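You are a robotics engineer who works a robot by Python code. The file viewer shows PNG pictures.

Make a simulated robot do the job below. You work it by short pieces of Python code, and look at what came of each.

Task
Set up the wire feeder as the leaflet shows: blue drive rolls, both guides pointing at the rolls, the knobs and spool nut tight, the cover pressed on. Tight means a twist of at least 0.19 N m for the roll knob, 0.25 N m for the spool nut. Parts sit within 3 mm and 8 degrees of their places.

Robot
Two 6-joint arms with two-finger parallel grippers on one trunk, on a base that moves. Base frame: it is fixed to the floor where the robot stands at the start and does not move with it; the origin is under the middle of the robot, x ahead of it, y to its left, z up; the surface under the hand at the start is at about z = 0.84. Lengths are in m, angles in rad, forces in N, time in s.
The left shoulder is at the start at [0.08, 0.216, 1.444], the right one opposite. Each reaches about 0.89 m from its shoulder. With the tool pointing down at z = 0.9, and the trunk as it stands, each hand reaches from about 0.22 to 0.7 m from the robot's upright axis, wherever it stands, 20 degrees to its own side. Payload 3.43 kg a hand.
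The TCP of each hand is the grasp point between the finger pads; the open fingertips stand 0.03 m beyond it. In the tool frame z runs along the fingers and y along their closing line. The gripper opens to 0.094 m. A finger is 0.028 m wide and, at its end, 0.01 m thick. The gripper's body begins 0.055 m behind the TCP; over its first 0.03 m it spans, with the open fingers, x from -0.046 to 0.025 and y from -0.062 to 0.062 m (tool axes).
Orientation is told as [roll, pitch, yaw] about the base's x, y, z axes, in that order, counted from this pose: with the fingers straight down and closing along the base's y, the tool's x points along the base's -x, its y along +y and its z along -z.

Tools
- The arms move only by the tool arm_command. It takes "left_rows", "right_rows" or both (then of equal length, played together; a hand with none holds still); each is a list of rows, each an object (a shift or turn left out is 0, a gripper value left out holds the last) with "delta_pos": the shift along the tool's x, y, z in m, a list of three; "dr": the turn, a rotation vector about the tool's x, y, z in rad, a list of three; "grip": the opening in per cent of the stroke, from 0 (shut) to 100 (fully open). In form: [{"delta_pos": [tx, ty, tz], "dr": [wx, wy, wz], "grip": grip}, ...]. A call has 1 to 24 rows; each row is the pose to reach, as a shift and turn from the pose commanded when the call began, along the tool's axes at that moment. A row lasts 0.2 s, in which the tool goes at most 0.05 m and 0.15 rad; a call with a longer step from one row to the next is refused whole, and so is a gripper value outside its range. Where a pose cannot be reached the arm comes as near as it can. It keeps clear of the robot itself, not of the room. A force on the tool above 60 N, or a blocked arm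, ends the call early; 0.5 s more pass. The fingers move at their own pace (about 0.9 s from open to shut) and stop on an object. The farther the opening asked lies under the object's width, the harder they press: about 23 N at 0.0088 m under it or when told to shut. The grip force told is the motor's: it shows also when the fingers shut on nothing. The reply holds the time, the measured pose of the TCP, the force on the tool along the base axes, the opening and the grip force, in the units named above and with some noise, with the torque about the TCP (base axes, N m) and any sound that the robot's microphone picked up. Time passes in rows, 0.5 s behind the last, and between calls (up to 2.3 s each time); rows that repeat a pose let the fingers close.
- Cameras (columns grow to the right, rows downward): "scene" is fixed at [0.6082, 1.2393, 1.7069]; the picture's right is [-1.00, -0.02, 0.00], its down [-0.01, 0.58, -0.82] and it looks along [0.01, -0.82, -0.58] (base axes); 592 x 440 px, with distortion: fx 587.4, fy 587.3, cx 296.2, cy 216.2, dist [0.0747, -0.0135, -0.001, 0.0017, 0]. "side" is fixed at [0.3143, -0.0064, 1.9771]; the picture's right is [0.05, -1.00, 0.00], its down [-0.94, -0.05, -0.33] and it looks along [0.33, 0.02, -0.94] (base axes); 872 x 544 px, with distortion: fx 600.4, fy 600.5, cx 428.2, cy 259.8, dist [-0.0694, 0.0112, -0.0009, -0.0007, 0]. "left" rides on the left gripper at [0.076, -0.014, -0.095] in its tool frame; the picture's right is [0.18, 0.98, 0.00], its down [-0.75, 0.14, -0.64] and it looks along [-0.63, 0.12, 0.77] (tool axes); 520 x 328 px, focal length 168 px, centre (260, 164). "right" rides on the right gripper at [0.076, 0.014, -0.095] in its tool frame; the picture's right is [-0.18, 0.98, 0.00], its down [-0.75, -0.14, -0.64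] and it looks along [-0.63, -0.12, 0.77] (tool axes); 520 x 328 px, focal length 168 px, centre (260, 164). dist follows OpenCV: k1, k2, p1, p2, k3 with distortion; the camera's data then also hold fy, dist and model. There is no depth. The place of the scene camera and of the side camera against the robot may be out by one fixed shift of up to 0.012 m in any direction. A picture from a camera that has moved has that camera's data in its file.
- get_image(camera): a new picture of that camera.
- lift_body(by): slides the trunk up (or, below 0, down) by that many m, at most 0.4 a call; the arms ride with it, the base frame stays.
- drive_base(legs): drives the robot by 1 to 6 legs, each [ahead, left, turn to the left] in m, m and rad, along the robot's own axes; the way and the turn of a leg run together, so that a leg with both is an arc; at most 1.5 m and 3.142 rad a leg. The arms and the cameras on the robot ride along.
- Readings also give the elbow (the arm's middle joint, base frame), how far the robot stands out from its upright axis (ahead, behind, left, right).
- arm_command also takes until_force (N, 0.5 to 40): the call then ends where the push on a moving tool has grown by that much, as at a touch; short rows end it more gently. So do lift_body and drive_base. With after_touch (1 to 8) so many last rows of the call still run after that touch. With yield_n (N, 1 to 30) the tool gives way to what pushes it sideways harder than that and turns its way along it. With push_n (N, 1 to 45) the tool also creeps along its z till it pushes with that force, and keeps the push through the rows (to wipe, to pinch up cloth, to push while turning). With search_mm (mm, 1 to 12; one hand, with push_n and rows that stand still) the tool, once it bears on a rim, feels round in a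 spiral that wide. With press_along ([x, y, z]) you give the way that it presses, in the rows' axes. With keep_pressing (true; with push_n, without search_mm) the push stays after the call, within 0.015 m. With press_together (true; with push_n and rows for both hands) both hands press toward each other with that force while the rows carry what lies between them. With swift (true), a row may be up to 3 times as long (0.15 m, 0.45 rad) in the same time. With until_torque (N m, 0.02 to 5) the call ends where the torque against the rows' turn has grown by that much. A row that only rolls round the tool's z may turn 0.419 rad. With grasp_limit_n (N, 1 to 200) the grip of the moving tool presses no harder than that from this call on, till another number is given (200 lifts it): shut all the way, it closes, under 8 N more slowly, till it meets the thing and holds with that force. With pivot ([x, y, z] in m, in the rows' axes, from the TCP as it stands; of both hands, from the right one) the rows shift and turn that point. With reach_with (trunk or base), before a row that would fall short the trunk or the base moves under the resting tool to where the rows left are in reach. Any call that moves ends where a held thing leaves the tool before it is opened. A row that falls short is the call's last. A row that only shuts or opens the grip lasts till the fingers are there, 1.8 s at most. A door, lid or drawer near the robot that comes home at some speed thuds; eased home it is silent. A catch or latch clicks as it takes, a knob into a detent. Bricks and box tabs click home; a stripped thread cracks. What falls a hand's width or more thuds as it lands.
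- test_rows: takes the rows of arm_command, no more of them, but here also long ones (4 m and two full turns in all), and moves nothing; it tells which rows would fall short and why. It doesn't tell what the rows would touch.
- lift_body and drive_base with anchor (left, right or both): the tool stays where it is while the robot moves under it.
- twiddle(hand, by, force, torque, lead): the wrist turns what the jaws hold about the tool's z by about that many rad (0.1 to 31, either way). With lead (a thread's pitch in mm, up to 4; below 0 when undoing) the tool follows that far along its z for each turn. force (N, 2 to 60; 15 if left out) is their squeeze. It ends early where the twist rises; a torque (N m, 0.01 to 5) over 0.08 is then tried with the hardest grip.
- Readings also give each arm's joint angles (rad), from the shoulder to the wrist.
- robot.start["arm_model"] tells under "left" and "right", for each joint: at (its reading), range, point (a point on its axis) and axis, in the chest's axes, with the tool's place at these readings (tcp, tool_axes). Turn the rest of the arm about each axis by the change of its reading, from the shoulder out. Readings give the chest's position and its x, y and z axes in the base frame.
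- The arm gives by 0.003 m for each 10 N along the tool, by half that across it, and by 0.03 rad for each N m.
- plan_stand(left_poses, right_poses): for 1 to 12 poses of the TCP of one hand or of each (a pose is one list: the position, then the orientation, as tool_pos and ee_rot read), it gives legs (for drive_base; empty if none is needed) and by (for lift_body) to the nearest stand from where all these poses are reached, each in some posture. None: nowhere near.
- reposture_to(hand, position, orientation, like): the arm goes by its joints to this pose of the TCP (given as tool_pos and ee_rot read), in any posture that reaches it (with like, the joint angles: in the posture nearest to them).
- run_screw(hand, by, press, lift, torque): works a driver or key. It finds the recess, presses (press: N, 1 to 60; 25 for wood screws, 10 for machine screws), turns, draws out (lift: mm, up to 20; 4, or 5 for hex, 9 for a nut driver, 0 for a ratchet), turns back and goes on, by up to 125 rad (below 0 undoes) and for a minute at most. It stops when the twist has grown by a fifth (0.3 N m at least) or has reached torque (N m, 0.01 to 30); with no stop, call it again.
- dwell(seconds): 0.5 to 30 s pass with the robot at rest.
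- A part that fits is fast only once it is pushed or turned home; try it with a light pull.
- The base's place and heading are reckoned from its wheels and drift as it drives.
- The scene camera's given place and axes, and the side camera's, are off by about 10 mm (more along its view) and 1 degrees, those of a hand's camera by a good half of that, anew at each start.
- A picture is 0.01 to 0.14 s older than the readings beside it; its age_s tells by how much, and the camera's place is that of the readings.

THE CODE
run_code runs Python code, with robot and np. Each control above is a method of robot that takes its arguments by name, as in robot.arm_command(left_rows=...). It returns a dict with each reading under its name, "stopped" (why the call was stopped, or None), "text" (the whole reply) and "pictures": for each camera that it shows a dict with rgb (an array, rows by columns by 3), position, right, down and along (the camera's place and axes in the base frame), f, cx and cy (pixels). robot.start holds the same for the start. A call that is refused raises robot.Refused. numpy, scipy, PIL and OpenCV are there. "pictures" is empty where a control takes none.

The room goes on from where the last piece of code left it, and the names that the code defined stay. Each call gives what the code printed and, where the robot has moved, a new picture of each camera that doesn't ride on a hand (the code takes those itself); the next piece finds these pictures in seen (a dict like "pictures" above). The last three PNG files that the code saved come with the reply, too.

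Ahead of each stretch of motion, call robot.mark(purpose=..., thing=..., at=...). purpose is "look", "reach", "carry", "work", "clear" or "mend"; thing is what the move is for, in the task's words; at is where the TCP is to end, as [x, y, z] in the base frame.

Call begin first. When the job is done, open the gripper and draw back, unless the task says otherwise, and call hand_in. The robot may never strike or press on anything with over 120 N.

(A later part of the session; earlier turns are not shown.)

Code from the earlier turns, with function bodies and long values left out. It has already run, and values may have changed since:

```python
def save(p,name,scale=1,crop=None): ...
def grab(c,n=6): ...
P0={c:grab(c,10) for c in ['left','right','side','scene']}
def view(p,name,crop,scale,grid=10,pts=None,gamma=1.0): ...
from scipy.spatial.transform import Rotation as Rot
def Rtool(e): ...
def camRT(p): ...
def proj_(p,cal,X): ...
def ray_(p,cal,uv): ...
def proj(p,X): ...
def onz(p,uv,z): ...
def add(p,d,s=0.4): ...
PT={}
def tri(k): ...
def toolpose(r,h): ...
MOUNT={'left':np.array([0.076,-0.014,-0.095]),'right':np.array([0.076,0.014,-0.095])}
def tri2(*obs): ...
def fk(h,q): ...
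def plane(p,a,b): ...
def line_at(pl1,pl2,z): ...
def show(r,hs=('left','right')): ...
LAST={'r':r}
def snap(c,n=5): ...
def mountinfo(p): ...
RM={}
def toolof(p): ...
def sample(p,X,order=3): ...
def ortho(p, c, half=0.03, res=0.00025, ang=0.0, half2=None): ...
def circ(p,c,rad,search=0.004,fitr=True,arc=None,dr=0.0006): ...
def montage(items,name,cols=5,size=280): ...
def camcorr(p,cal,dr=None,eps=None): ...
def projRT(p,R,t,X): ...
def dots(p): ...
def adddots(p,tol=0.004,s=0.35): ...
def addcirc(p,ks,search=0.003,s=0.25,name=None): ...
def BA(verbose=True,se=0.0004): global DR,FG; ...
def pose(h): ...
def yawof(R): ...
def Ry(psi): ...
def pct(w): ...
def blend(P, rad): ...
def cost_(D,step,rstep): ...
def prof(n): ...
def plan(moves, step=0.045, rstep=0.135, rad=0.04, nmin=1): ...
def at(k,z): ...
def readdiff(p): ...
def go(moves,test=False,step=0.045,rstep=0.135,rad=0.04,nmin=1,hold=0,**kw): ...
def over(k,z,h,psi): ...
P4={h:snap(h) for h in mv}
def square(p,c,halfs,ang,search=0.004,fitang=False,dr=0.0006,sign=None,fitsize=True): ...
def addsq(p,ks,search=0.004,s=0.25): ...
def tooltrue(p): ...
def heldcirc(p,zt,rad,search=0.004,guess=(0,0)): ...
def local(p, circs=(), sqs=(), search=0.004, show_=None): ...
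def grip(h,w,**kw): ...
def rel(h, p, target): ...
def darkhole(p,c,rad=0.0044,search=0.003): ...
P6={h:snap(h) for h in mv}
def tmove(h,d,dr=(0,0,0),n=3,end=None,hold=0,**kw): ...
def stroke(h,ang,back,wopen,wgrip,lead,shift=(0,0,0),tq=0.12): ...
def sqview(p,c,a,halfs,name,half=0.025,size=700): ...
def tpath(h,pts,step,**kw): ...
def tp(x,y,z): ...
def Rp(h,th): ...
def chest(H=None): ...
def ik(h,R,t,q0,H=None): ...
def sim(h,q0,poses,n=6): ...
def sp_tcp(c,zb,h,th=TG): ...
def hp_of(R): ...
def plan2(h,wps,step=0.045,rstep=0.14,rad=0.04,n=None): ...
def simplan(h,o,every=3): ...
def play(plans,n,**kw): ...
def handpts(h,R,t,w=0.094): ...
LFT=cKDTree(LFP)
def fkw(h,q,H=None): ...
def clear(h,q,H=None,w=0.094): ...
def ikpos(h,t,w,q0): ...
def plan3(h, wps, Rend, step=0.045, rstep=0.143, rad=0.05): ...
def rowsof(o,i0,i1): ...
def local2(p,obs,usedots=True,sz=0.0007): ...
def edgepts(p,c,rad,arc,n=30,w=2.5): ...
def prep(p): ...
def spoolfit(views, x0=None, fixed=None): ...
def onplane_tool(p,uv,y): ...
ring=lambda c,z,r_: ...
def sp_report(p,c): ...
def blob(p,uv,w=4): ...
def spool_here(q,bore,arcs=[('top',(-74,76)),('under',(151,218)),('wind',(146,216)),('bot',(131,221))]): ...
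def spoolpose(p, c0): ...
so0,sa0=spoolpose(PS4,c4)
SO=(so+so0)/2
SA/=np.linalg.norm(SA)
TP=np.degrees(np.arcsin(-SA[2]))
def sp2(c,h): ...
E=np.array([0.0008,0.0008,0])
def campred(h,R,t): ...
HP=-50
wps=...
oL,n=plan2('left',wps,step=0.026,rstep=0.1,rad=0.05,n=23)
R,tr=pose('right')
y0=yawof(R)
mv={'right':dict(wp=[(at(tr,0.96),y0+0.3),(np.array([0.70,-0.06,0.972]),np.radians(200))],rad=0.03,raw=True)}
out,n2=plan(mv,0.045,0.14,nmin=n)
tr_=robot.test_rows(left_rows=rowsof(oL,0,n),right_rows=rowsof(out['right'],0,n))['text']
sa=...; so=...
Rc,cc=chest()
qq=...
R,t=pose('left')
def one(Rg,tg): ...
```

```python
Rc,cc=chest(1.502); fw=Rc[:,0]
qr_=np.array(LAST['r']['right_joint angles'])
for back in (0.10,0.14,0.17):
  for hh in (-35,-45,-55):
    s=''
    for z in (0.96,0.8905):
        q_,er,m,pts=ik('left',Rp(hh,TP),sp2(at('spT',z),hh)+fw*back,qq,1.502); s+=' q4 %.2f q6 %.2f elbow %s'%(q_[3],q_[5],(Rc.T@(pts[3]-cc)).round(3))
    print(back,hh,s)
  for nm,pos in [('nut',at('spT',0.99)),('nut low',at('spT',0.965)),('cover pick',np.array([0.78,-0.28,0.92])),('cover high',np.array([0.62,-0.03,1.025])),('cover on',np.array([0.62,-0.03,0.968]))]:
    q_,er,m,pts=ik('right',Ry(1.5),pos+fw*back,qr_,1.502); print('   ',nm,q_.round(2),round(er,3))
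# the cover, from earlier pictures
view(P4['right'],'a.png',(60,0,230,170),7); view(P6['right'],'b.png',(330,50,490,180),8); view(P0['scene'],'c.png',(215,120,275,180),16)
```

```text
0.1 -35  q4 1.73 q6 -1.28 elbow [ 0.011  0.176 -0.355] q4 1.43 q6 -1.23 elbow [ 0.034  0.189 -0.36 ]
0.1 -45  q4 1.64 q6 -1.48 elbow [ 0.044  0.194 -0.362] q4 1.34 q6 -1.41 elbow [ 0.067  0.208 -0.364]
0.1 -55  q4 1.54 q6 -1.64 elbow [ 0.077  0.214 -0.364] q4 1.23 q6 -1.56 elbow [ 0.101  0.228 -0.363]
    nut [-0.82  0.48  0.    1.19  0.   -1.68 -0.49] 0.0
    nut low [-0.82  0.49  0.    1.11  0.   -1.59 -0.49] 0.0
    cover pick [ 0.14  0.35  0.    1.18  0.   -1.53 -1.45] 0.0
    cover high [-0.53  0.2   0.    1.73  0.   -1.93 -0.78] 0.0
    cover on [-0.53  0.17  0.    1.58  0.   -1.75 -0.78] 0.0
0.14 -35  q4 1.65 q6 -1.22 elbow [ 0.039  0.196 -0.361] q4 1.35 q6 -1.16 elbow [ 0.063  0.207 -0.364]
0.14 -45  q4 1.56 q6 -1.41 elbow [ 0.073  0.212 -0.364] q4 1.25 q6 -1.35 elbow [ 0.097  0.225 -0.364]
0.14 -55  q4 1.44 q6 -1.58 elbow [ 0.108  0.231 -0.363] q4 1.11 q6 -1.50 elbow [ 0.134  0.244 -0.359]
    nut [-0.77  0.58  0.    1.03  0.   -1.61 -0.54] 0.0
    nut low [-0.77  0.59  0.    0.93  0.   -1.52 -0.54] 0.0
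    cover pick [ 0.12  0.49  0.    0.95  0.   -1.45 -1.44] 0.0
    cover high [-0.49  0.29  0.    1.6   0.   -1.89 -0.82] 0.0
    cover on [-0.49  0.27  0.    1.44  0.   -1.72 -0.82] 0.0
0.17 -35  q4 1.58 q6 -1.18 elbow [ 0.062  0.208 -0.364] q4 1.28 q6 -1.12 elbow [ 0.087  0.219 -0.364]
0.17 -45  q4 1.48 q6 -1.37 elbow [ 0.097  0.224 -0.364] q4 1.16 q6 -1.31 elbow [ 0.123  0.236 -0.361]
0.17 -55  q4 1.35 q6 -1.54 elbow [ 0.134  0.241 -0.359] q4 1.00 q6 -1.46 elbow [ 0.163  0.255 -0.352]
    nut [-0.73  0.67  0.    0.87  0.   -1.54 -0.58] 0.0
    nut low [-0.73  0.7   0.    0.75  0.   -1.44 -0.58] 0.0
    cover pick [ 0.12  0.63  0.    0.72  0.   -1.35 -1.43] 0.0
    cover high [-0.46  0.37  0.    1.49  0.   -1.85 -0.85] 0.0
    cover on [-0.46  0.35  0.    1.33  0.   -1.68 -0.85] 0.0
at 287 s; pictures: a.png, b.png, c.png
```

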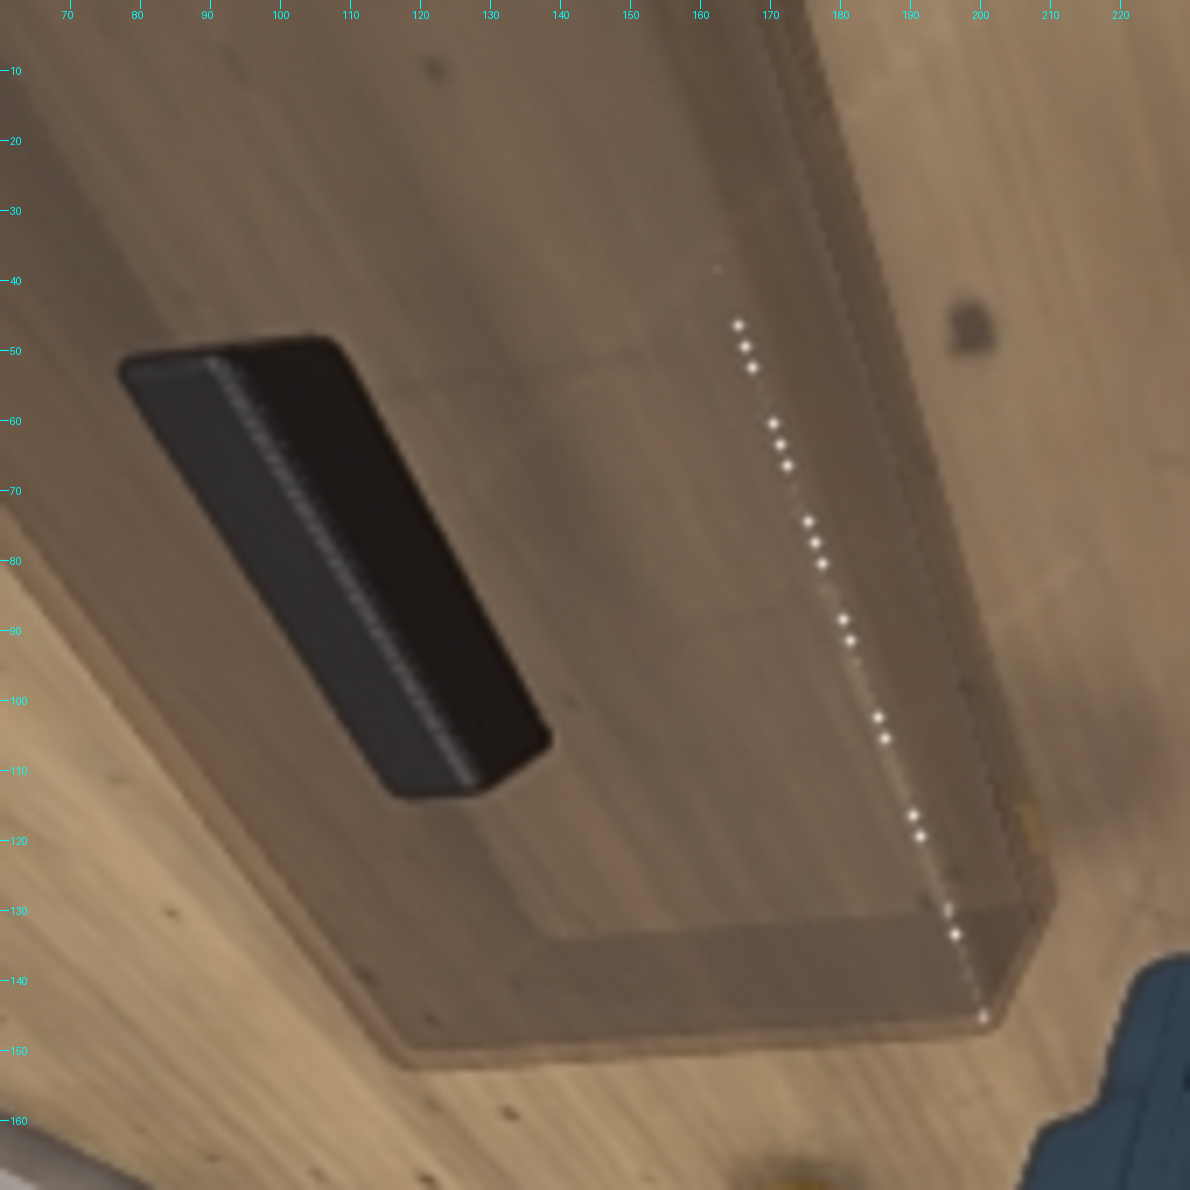

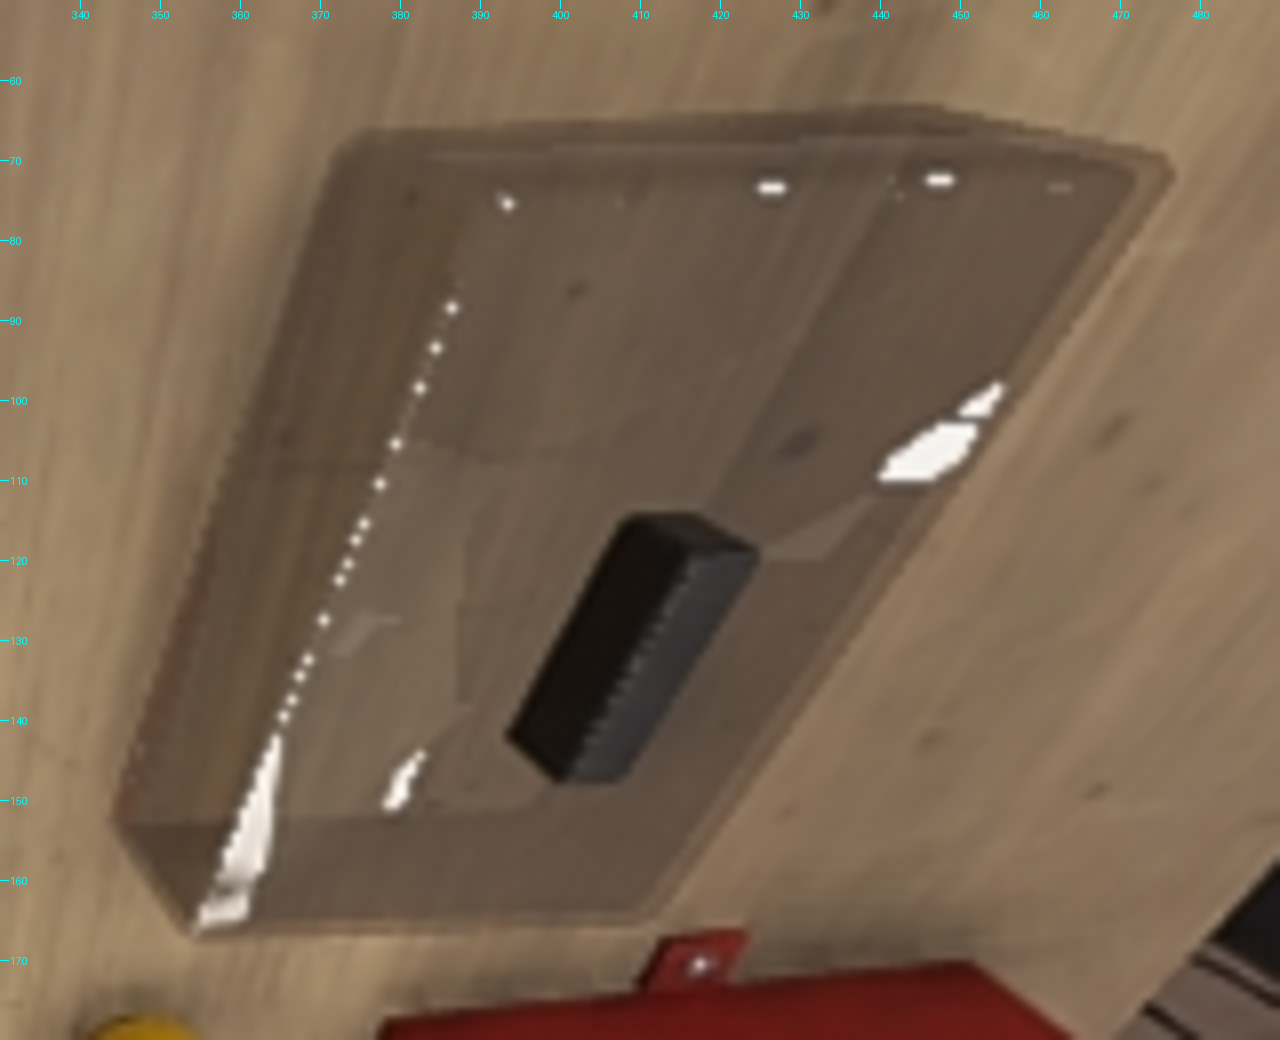

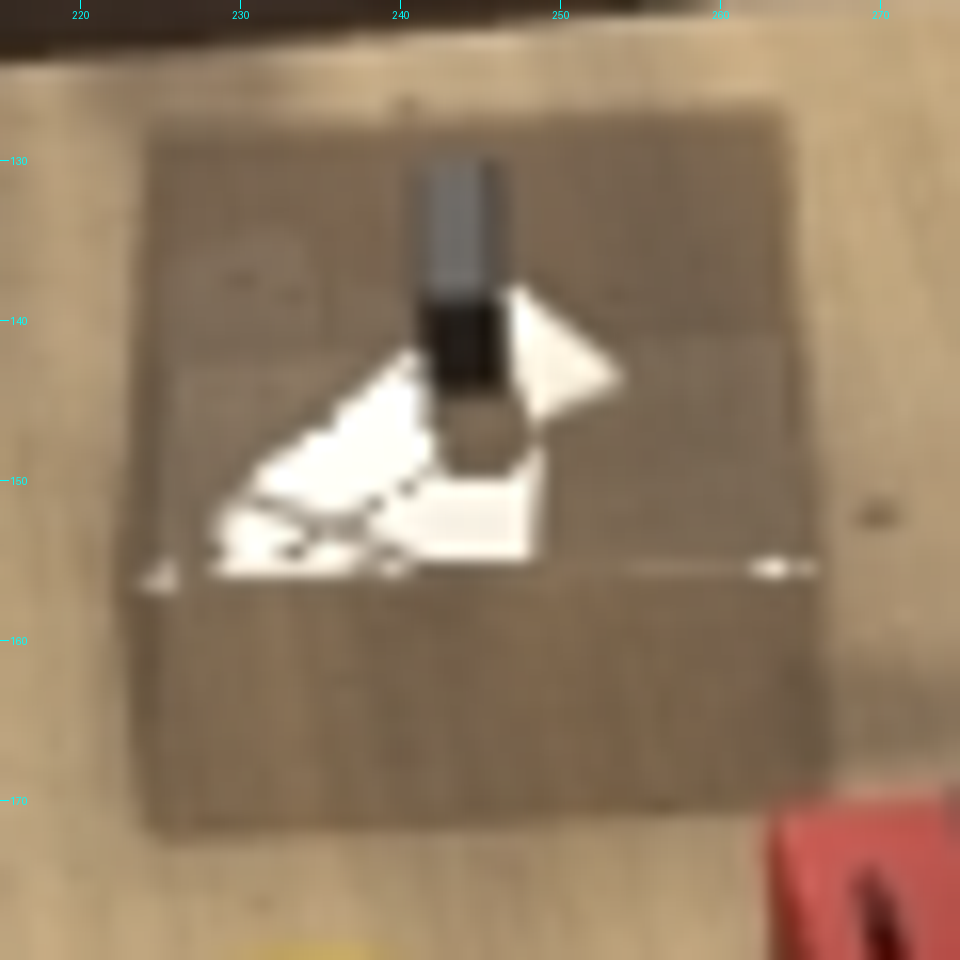

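```python
ps=snap('scene'); pl=snap('left'); pr=snap('right')
view(ps,'a.png',(0,0,592,440),2,grid=50); view(pl,'b.png',(0,0,520,328),2,grid=50); view(pr,'c.png',(0,0,520,328),2,grid=50)
```

```text
at 287 s; pictures: a.png, b.png, c.png
```

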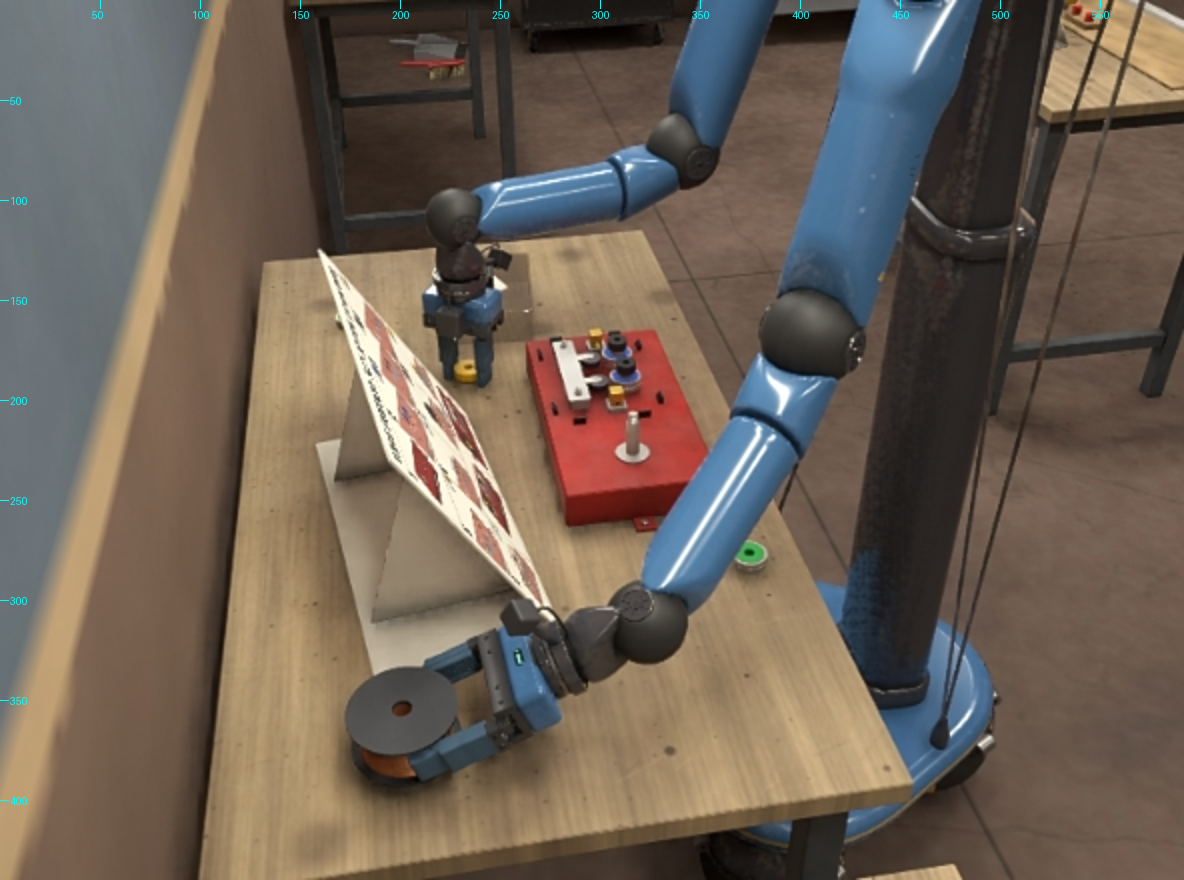

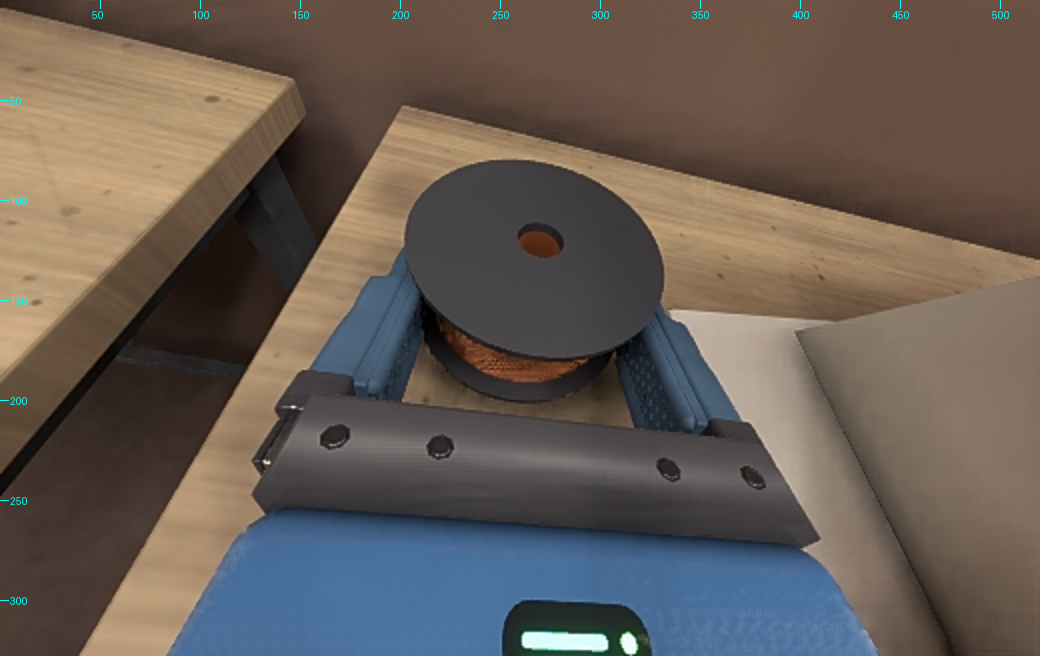

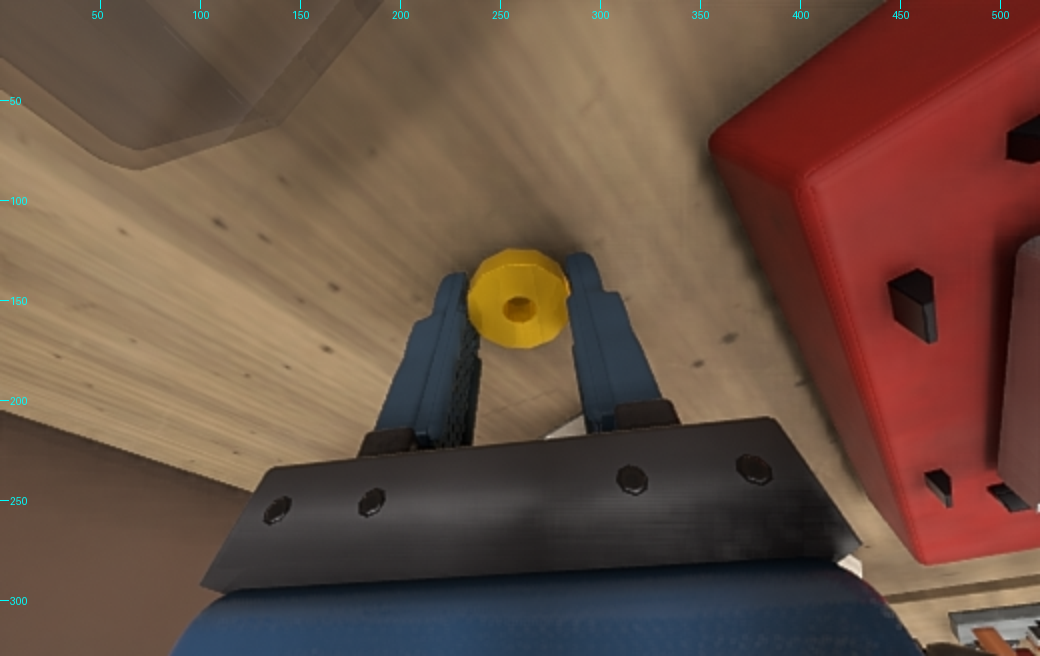

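```python
r0=LAST['r']; qL=r0['left_joint angles']; qR=r0['right_joint angles']
RL,tL=pose('left'); RR,tR=pose('right')
print(tL,hp_of(RL),tR,np.degrees(yawof(RR)))
for yw in [70,100,130,160,180,190,200]:
    f=(yw-70)/130
    q,e,m,pts=ik('right',Ry(np.radians(yw)),tR+np.array([0,0,0.05+0.06*f]),qR,1.502); qR=q
    print(yw,q.round(2),round(e,4),round(m,2),clear('right',q,1.502,0.04))
q,e,m,pts=ik('left',RL,tL+[0,0,0.11],qL,1.502); print(q.round(2),e,m,clear('left',q,1.502))
# after the drive
import copy
rb=dict(r0); hd=0.193; rb['chest position']=list(np.array(r0['chest position'])+[-0.14*np.cos(hd),-0.14*np.sin(hd),0.05])
LAST['r']=rb
d=np.array([-0.14*np.cos(hd),-0.14*np.sin(hd),0])
q=ik('left',RL,tL+d+[0,0,0.11],qL)[0]; print(clear('left',q))
c0=tL+RL@SO+d+[0,0,0.11]; c1=at('spT',0.957)
for hd2 in (-30,-40,-50):
  print('end heading',hd2); qq=q
  for f in np.linspace(0,1,6):
    c=c0+(c1-c0)*f; h_=13.8+(hd2-13.8)*f
    qq,e,m,pts=ik('left',Rp(h_,TP),sp2(c,h_),qq)
    print(round(f,1),c.round(3),qq.round(2),round(e,4),round(m,2),clear('left',qq)[1:5],'spool-leaf',round(LFT.query(ring(c,0.02,0.05))[0].min(),3),'elbow',pts[3].round(3))
qq=qR
for pos,yw in [((0.66,-0.125,0.98),180),((0.68,-0.06,0.98),190),((0.5815,0.1358,0.98),200),((0.5815,0.1358,0.98),215)]:
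    qq,e,m,pts=ik('right',Ry(np.radians(yw)),np.array(pos),qq); print(pos,yw,qq.round(2),round(e,4),round(m,2),clear('right',qq,None,0.04))
LAST['r']=r0
```

```text
[0.76342024 0.52519935 0.88570882] (np.float64(13.919614362005346), np.float64(20.013129836585684)) [ 0.79878673 -0.09972607  0.87304178] 69.99928664206969
70 [-0.25  0.23  0.    1.36  0.   -1.59 -0.78] 0.0 0.41 (array([ 0.799, -0.1  ,  0.923]), 'leaf hand', np.float64(0.082), 'arm', np.float64(0.1), 'low', array([ 0.836, -0.099,  0.893]))
100 [-0.25  0.23  0.    1.41  0.   -1.64 -1.3 ] 0.0 0.37 (array([ 0.799, -0.1  ,  0.937]), 'leaf hand', np.float64(0.08), 'arm', np.float64(0.106), 'low', array([ 0.831, -0.08 ,  0.907]))
130 [-0.25  0.23  0.    1.46  0.   -1.68 -1.83] 0.0 0.33 (array([ 0.799, -0.1  ,  0.951]), 'leaf hand', np.float64(0.07), 'arm', np.float64(0.112), 'low', array([ 0.817, -0.066,  0.921]))
160 [-0.25  0.23  0.    1.5   0.   -1.72 -2.35] 0.0 0.28 (array([ 0.799, -0.1  ,  0.965]), 'leaf hand', np.float64(0.077), 'arm', np.float64(0.117), 'low', array([ 0.824, -0.072,  0.935]))
180 [-0.25  0.23  0.    1.53  0.   -1.75 -2.7 ] 0.0 0.25 (array([ 0.799, -0.1  ,  0.974]), 'leaf hand', np.float64(0.077), 'arm', np.float64(0.121), 'low', array([ 0.813, -0.065,  0.944]))
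190 [-0.25  0.23  0.    1.54  0.   -1.77 -2.87] 0.0 0.13 (array([ 0.799, -0.1  ,  0.978]), 'leaf hand', np.float64(0.079), 'arm', np.float64(0.123), 'low', array([ 0.807, -0.063,  0.948]))
200 [-0.25  0.23  0.    1.55  0.   -1.78 -3.05] 0.0 -0.05 (array([ 0.799, -0.1  ,  0.983]), 'leaf hand', np.float64(0.083), 'arm', np.float64(0.125), 'low', array([ 0.8  , -0.062,  0.953]))
[ 0.74  0.24  0.    1.16  1.23 -0.69  1.72] 2.0964300740381135e-06 1.125426640649654 (array([0.763, 0.525, 0.996]), 'leaf hand', np.float64(0.04), 'arm', np.float64(0.075), 'low', array([0.771, 0.591, 0.972]))
(array([0.626, 0.498, 0.996]), 'leaf hand', np.float64(0.07), 'arm', np.float64(0.169), 'low', array([0.634, 0.564, 0.972]))
end heading -30
0.0 [0.658 0.505 0.965] [ 0.74  0.24  0.    1.15  1.27 -0.68  1.68] 0.0 1.11 ('leaf hand', np.float64(0.07), 'arm', np.float64(0.169)) spool-leaf 0.071 elbow [0.256 0.207 1.158]
0.2 [0.643 0.431 0.964] [ 0.73  0.1   0.    1.32  1.25 -0.82  1.68] 0.0 1.14 ('leaf hand', np.float64(0.083), 'arm', np.float64(0.172)) spool-leaf 0.04 elbow [0.229 0.168 1.145]
0.4 [0.627 0.358 0.962] [ 0.69 -0.02  0.    1.45  1.26 -0.94  1.65] 0.0 1.07 ('leaf hand', np.float64(0.094), 'arm', np.float64(0.185)) spool-leaf 0.058 elbow [0.205 0.134 1.139]
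0.6 [0.612 0.284 0.96 ] [ 0.64 -0.12  0.    1.55  1.26 -1.03  1.61] 0.0 0.98 ('leaf hand', np.float64(0.106), 'arm', np.float64(0.207)) spool-leaf 0.091 elbow [0.181 0.106 1.138]
0.8 [0.597 0.21  0.959] [ 0.55 -0.2   0.    1.63  1.27 -1.09  1.58] 0.0 0.92 ('leaf hand', np.float64(0.131), 'arm', np.float64(0.23)) spool-leaf 0.124 elbow [0.157 0.085 1.14 ]
1.0 [0.582 0.136 0.957] [ 0.42 -0.27  0.    1.68  1.28 -1.11  1.55] 0.0 0.88 ('leaf hand', np.float64(0.157), 'arm', np.float64(0.251)) spool-leaf 0.157 elbow [0.134 0.074 1.143]
end heading -40
0.0 [0.658 0.505 0.965] [ 0.74  0.24  0.    1.15  1.27 -0.68  1.68] 0.0 1.11 ('leaf hand', np.float64(0.07), 'arm', np.float64(0.169)) spool-leaf 0.071 elbow [0.256 0.207 1.158]
0.2 [0.643 0.431 0.964] [ 0.74  0.12  0.    1.3   1.26 -0.87  1.65] 0.0 1.13 ('leaf hand', np.float64(0.085), 'arm', np.float64(0.172)) spool-leaf 0.04 elbow [0.232 0.173 1.146]
0.4 [0.627 0.358 0.962] [ 0.72  0.02  0.    1.41  1.27 -1.03  1.61] 0.0 0.98 ('leaf hand', np.float64(0.09), 'arm', np.float64(0.183)) spool-leaf 0.058 elbow [0.212 0.145 1.141]
0.6 [0.612 0.284 0.96 ] [ 0.67 -0.06  0.    1.49  1.27 -1.16  1.56] 0.0 0.85 ('leaf hand', np.float64(0.101), 'arm', np.float64(0.2)) spool-leaf 0.091 elbow [0.195 0.122 1.138]
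0.8 [0.597 0.21  0.959] [ 0.59 -0.12  0.    1.55  1.26 -1.26  1.52] 0.0 0.75 ('leaf hand', np.float64(0.125), 'arm', np.float64(0.219)) spool-leaf 0.124 elbow [0.179 0.104 1.138]
1.0 [0.582 0.136 0.957] [ 0.47 -0.17  0.    1.59  1.26 -1.32  1.49] 0.0 0.69 ('leaf hand', np.float64(0.151), 'arm', np.float64(0.235)) spool-leaf 0.157 elbow [0.164 0.094 1.139]
end heading -50
0.0 [0.658 0.505 0.965] [ 0.74  0.24  0.    1.15  1.27 -0.68  1.68] 0.0 1.11 ('leaf hand', np.float64(0.07), 'arm', np.float64(0.169)) spool-leaf 0.071 elbow [0.256 0.207 1.158]
0.2 [0.643 0.431 0.964] [ 0.75  0.14  0.    1.28  1.27 -0.91  1.63] 0.0 1.1 ('leaf hand', np.float64(0.086), 'arm', np.float64(0.173)) spool-leaf 0.04 elbow [0.235 0.179 1.148]
0.4 [0.627 0.358 0.962] [ 0.74  0.06  0.    1.36  1.27 -1.11  1.57] 0.0 0.9 ('leaf hand', np.float64(0.086), 'arm', np.float64(0.181)) spool-leaf 0.058 elbow [0.22  0.157 1.143]
0.6 [0.612 0.284 0.96 ] [ 0.69  0.01  0.    1.42  1.26 -1.28  1.52] 0.0 0.73 ('leaf hand', np.float64(0.096), 'arm', np.float64(0.193)) spool-leaf 0.091 elbow [0.21 0.14 1.14]
0.8 [0.597 0.21  0.959] [ 0.61 -0.04  0.    1.46  1.25 -1.41  1.47] 0.0 0.6 ('leaf hand', np.float64(0.12), 'arm', np.float64(0.207)) spool-leaf 0.124 elbow [0.201 0.126 1.139]
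1.0 [0.582 0.136 0.957] [ 0.48 -0.07  0.    1.49  1.24 -1.5   1.44] 0.0 0.51 ('leaf hand', np.float64(0.145), 'arm', np.float64(0.218)) spool-leaf 0.157 elbow [0.195 0.118 1.138]
(0.66, -0.125, 0.98) 180 [-0.26  0.23  0.    1.54  0.   -1.77 -2.69] 0.0 0.24 (array([ 0.66 , -0.125,  0.98 ]), 'leaf hand', np.float64(0.179), 'arm', np.float64(0.228), 'low', array([ 0.674, -0.09 ,  0.95 ]))
(0.68, -0.06, 0.98) 190 [-0.36  0.37  0.    1.34  0.   -1.71 -2.77] 0.0 0.24 (array([ 0.68, -0.06,  0.98]), 'leaf hand', np.float64(0.133), 'arm', np.float64(0.185), 'low', array([ 0.688, -0.023,  0.95 ]))
(0.5815, 0.1358, 0.98) 200 [-0.77  0.59  0.    0.99  0.   -1.57 -2.53] 0.0 0.43 (array([0.582, 0.136, 0.98 ]), 'leaf hand', np.float64(0.153), 'arm', np.float64(0.21), 'low', array([0.583, 0.173, 0.95 ]))
(0.5815, 0.1358, 0.98) 215 [-0.77  0.59  0.    0.99  0.   -1.57 -2.79] 0.0 0.21 (array([0.582, 0.136, 0.98 ]), 'leaf hand', np.float64(0.15), 'arm', np.float64(0.21), 'low', array([0.573, 0.173, 0.95 ]))
at 287 s; pictures: none, as the robot has not moved
```

```python
robot.mark(purpose='carry',thing='spool and spool nut',at=[0.626,0.498,0.996])
r=robot.lift_body(by=0.05); LAST['r']=r; show(r)
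if not r['stopped']:
    RL,tL=pose('left'); RR,tR=pose('right'); print(tL,tR)
    oR,n=plan({'right':dict(wp=[(np.r_[tR[:2],0.982],np.radians(180))],raw=True)}); oR=oR['right']
    hL,pL_=hp_of(RL)
    oL,n2=plan2('left',[(np.r_[tL[:2],0.996],hL,TP)],n=n); print(n,n2)
    tr=robot.test_rows(left_rows=rowsof(oL,0,n),right_rows=rowsof(oR,0,n)); print(tr['text'])
```

```text
time: 288.2 | left_tool_pos: [0.7626, 0.5236, 0.9347] | left_ee_rot: [0.008, 1.227, -2.892] | left_contact_force: [-0.2, -0.6, -8.9] | left_ft_torque: [-0.07, 0.32, 0.02] | left_width: 0.0828 | left_finger_force: 22.8 | left_joint angles: [0.742, 0.323, 0.0, 0.819, 1.566, -0.642, 1.309] | right_tool_pos: [0.7996, -0.0994, 0.9224] | right_ee_rot: [-0.001, -0.003, 1.223] | right_contact_force: [0.0, -0.7, 0.3] | right_ft_torque: [0.03, 0.01, 0.01] | right_width: 0.0386 | right_finger_force: 22.8 | right_joint angles: [-0.253, 0.225, 0.0, 1.368, 0.002, -1.59, -0.778] | trunk travel left (down, up): [-0.834, 0.006] | robot x, y, heading: [0.2811, -0.0946, 0.193] | chest position: [0.2857, -0.0897, 1.5026]
[0.76352435 0.52413817 0.93532558] [ 0.80003655 -0.09905475  0.92158858]
16 16
every row is in reach
at 288 s; pictures: scene, side
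```

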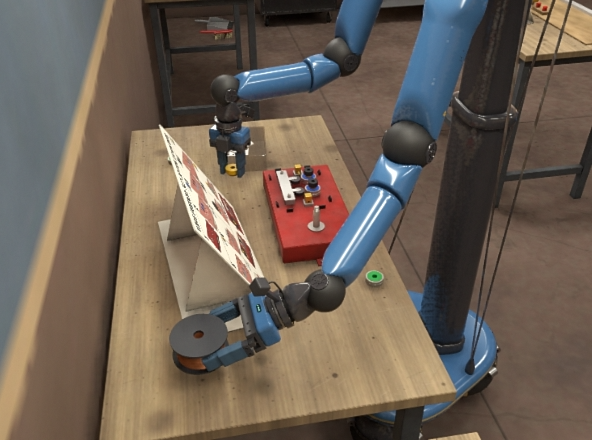

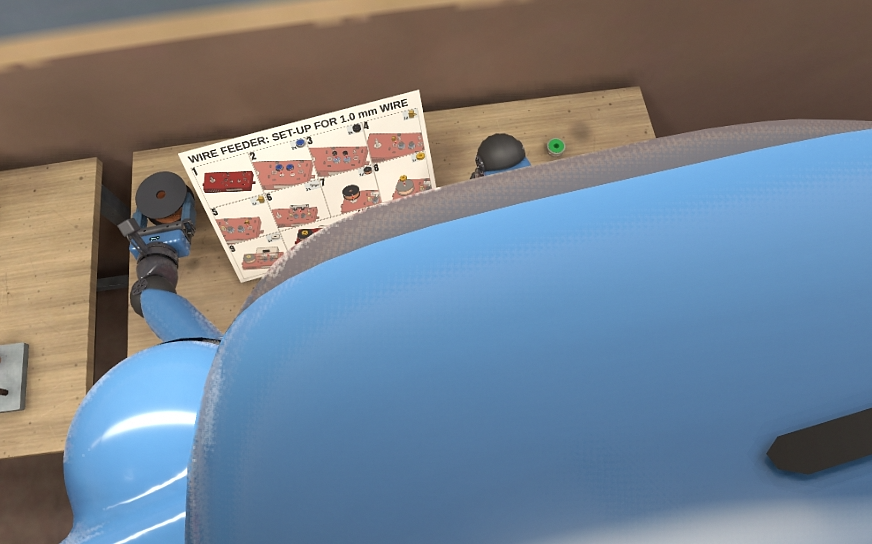

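```python
r=play({'left':oL,'right':oR},n)
if not r['stopped']:
    PN1=snap('right')
    r=robot.drive_base(legs=[[-0.14,0,0]]); LAST['r']=r; show(r)
    PN2=snap('right'); PLs=snap('left')
    view(PN1,'a.png',(0,0,520,328),2,grid=50); view(PN2,'b.png',(0,0,520,328),2,grid=50); view(PLs,'c.png',(0,0,520,328),2,grid=50)
```

```text
time: 291.8 | left_tool_pos: [0.7638, 0.5226, 0.9955] | left_ee_rot: [0.0, 1.235, -2.901] | left_contact_force: [-0.2, 0.3, -8.5] | left_ft_torque: [-0.1, 0.29, 0.0] | left_width: 0.0828 | left_finger_force: 23.0 | left_joint angles: [0.74, 0.227, 0.0, 1.164, 1.262, -0.681, 1.696] | right_tool_pos: [0.7982, -0.0993, 0.9813] | right_ee_rot: [0.0, -0.007, 3.141] | right_contact_force: [-0.1, 0.8, -0.3] | right_ft_torque: [-0.01, 0.0, 0.0] | right_width: 0.0386 | right_finger_force: 22.7 | right_joint angles: [-0.251, 0.232, 0.0, 1.548, 0.003, -1.785, -2.697] | left joints allow a turn about the tool's z of: [4.712, -1.222] | right joints allow a turn about the tool's z of: [5.585, -0.175] | trunk travel left (down, up): [-0.834, 0.006] | robot x, y, heading: [0.2812, -0.0946, 0.193] | chest position: [0.2853, -0.09, 1.5026]
left rows 16 true [0.7638 0.5235 0.9964] err mm [ 0.3 -0.6  0.4] h,pitch [13.96 19.21] roll -0.04
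right rows 16 true [ 0.8005 -0.1015  0.9837] err mm [ 0.4 -2.5  1.7] h,pitch [-0.16 90.4 ] roll 0.1
time: 293.7 | left_tool_pos: [0.6278, 0.4969, 0.9963] | left_ee_rot: [0.001, 1.238, -2.898] | left_contact_force: [-0.4, -0.8, -9.0] | left_ft_torque: [-0.07, 0.28, 0.0] | left_width: 0.0828 | left_finger_force: 22.7 | left_joint angles: [0.74, 0.227, 0.0, 1.164, 1.262, -0.681, 1.696] | right_tool_pos: [0.6626, -0.1256, 0.9832] | right_ee_rot: [0.0, -0.003, 3.138] | right_contact_force: [-0.2, -0.4, 0.4] | right_ft_torque: [-0.02, 0.0, -0.02] | right_width: 0.0386 | right_finger_force: 23.0 | right_joint angles: [-0.251, 0.232, 0.0, 1.548, 0.003, -1.784, -2.695] | trunk travel left (down, up): [-0.834, 0.006] | robot x, y, heading: [0.1503, -0.1172, 0.189] | chest position: [0.1479, -0.1158, 1.5027]
at 294 s; pictures: scene, side, a.png, b.png, c.png
```

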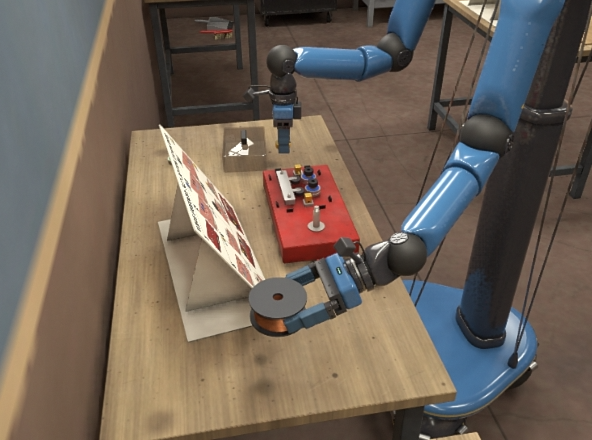

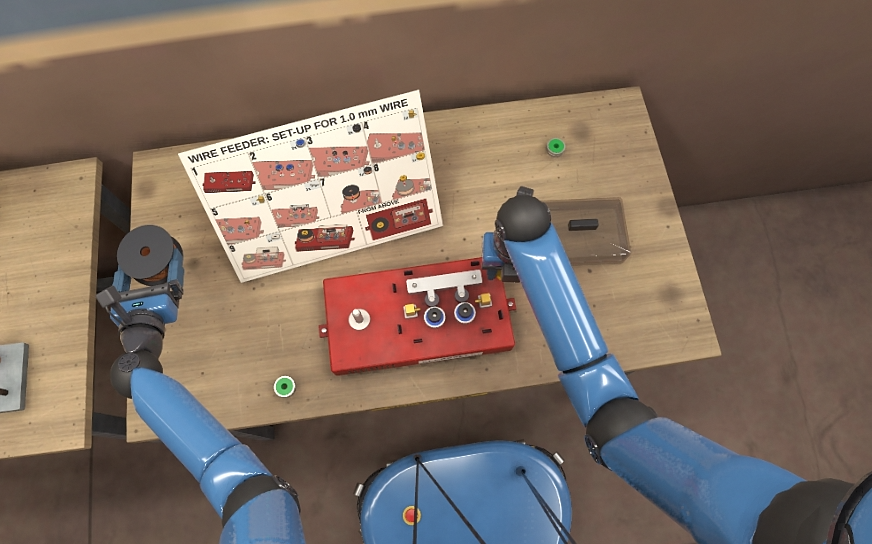

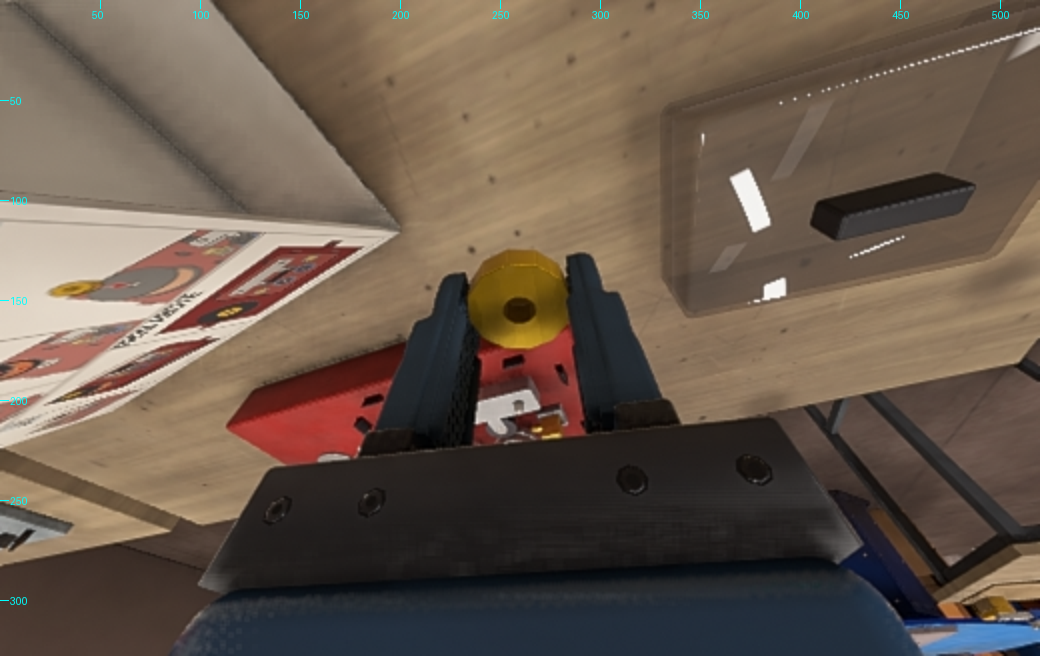

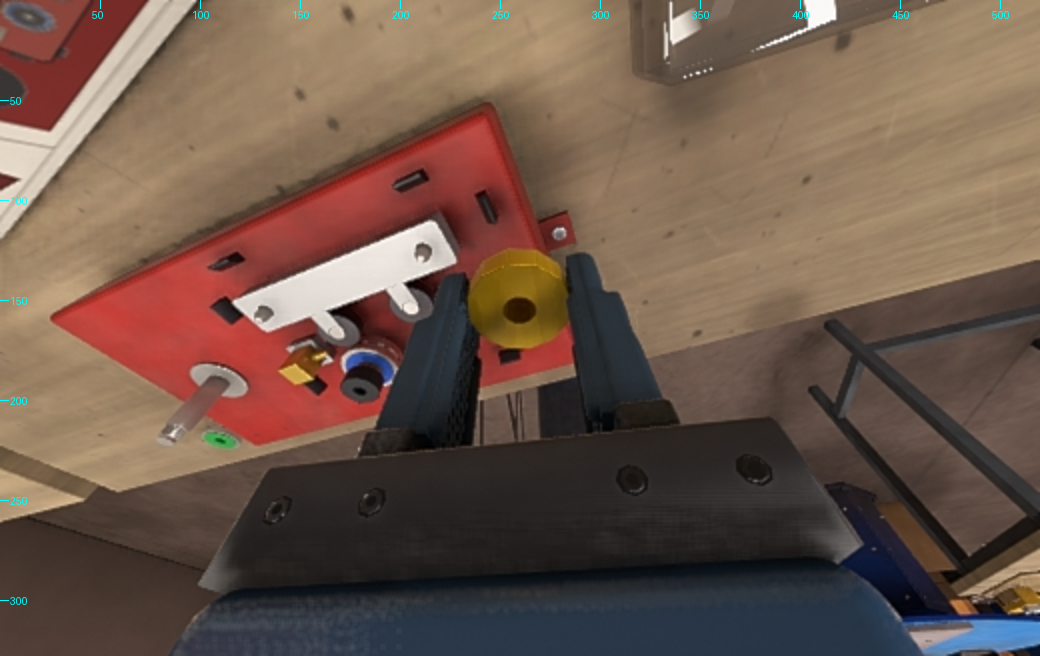

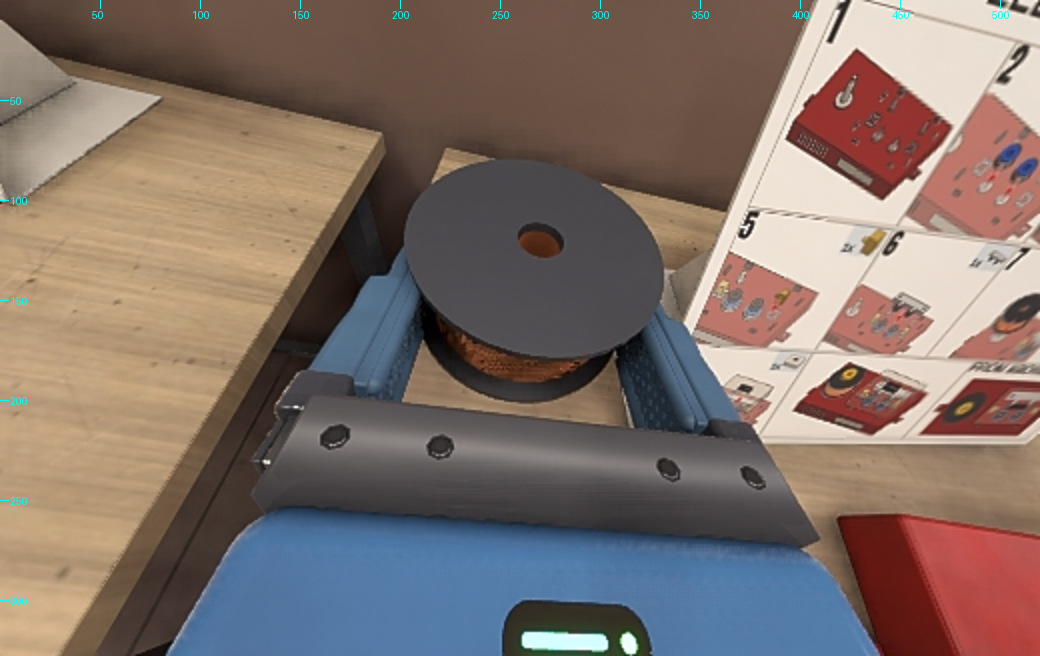

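```python
PS2=snap('side',10); PC2=snap('scene',10)
PN2b=snap('right',10)
g=dict(PN2b); 
obs=local(PN2b,circs=('spF','pLT','pRT','kL'),search=0.008,show_='a.png')
view(PS2,'b.png',(310,180,650,390),4,grid=20,pts=proj(PS2,np.array([PT[k] for k in('spF','spT','kL','kR','pLT','pRT')])))
view(PN2b,'c.png',(60,50,300,240),5,grid=20,pts=proj(PN2b,np.array([PT[k] for k in('spF','spT','kL','kR','pLT','pRT')])))
```

```text
eps [-1.7  2.5 -0.1] res px {'spF': [-0.4, -0.1], 'pLT': [0.9, 1.3], 'pRT': [0.0, -0.1], 'kL': [-0.2, -0.2]} read-cam [-2.   1.8 -0.6]
at 294 s; pictures: a.png, b.png, c.png
```

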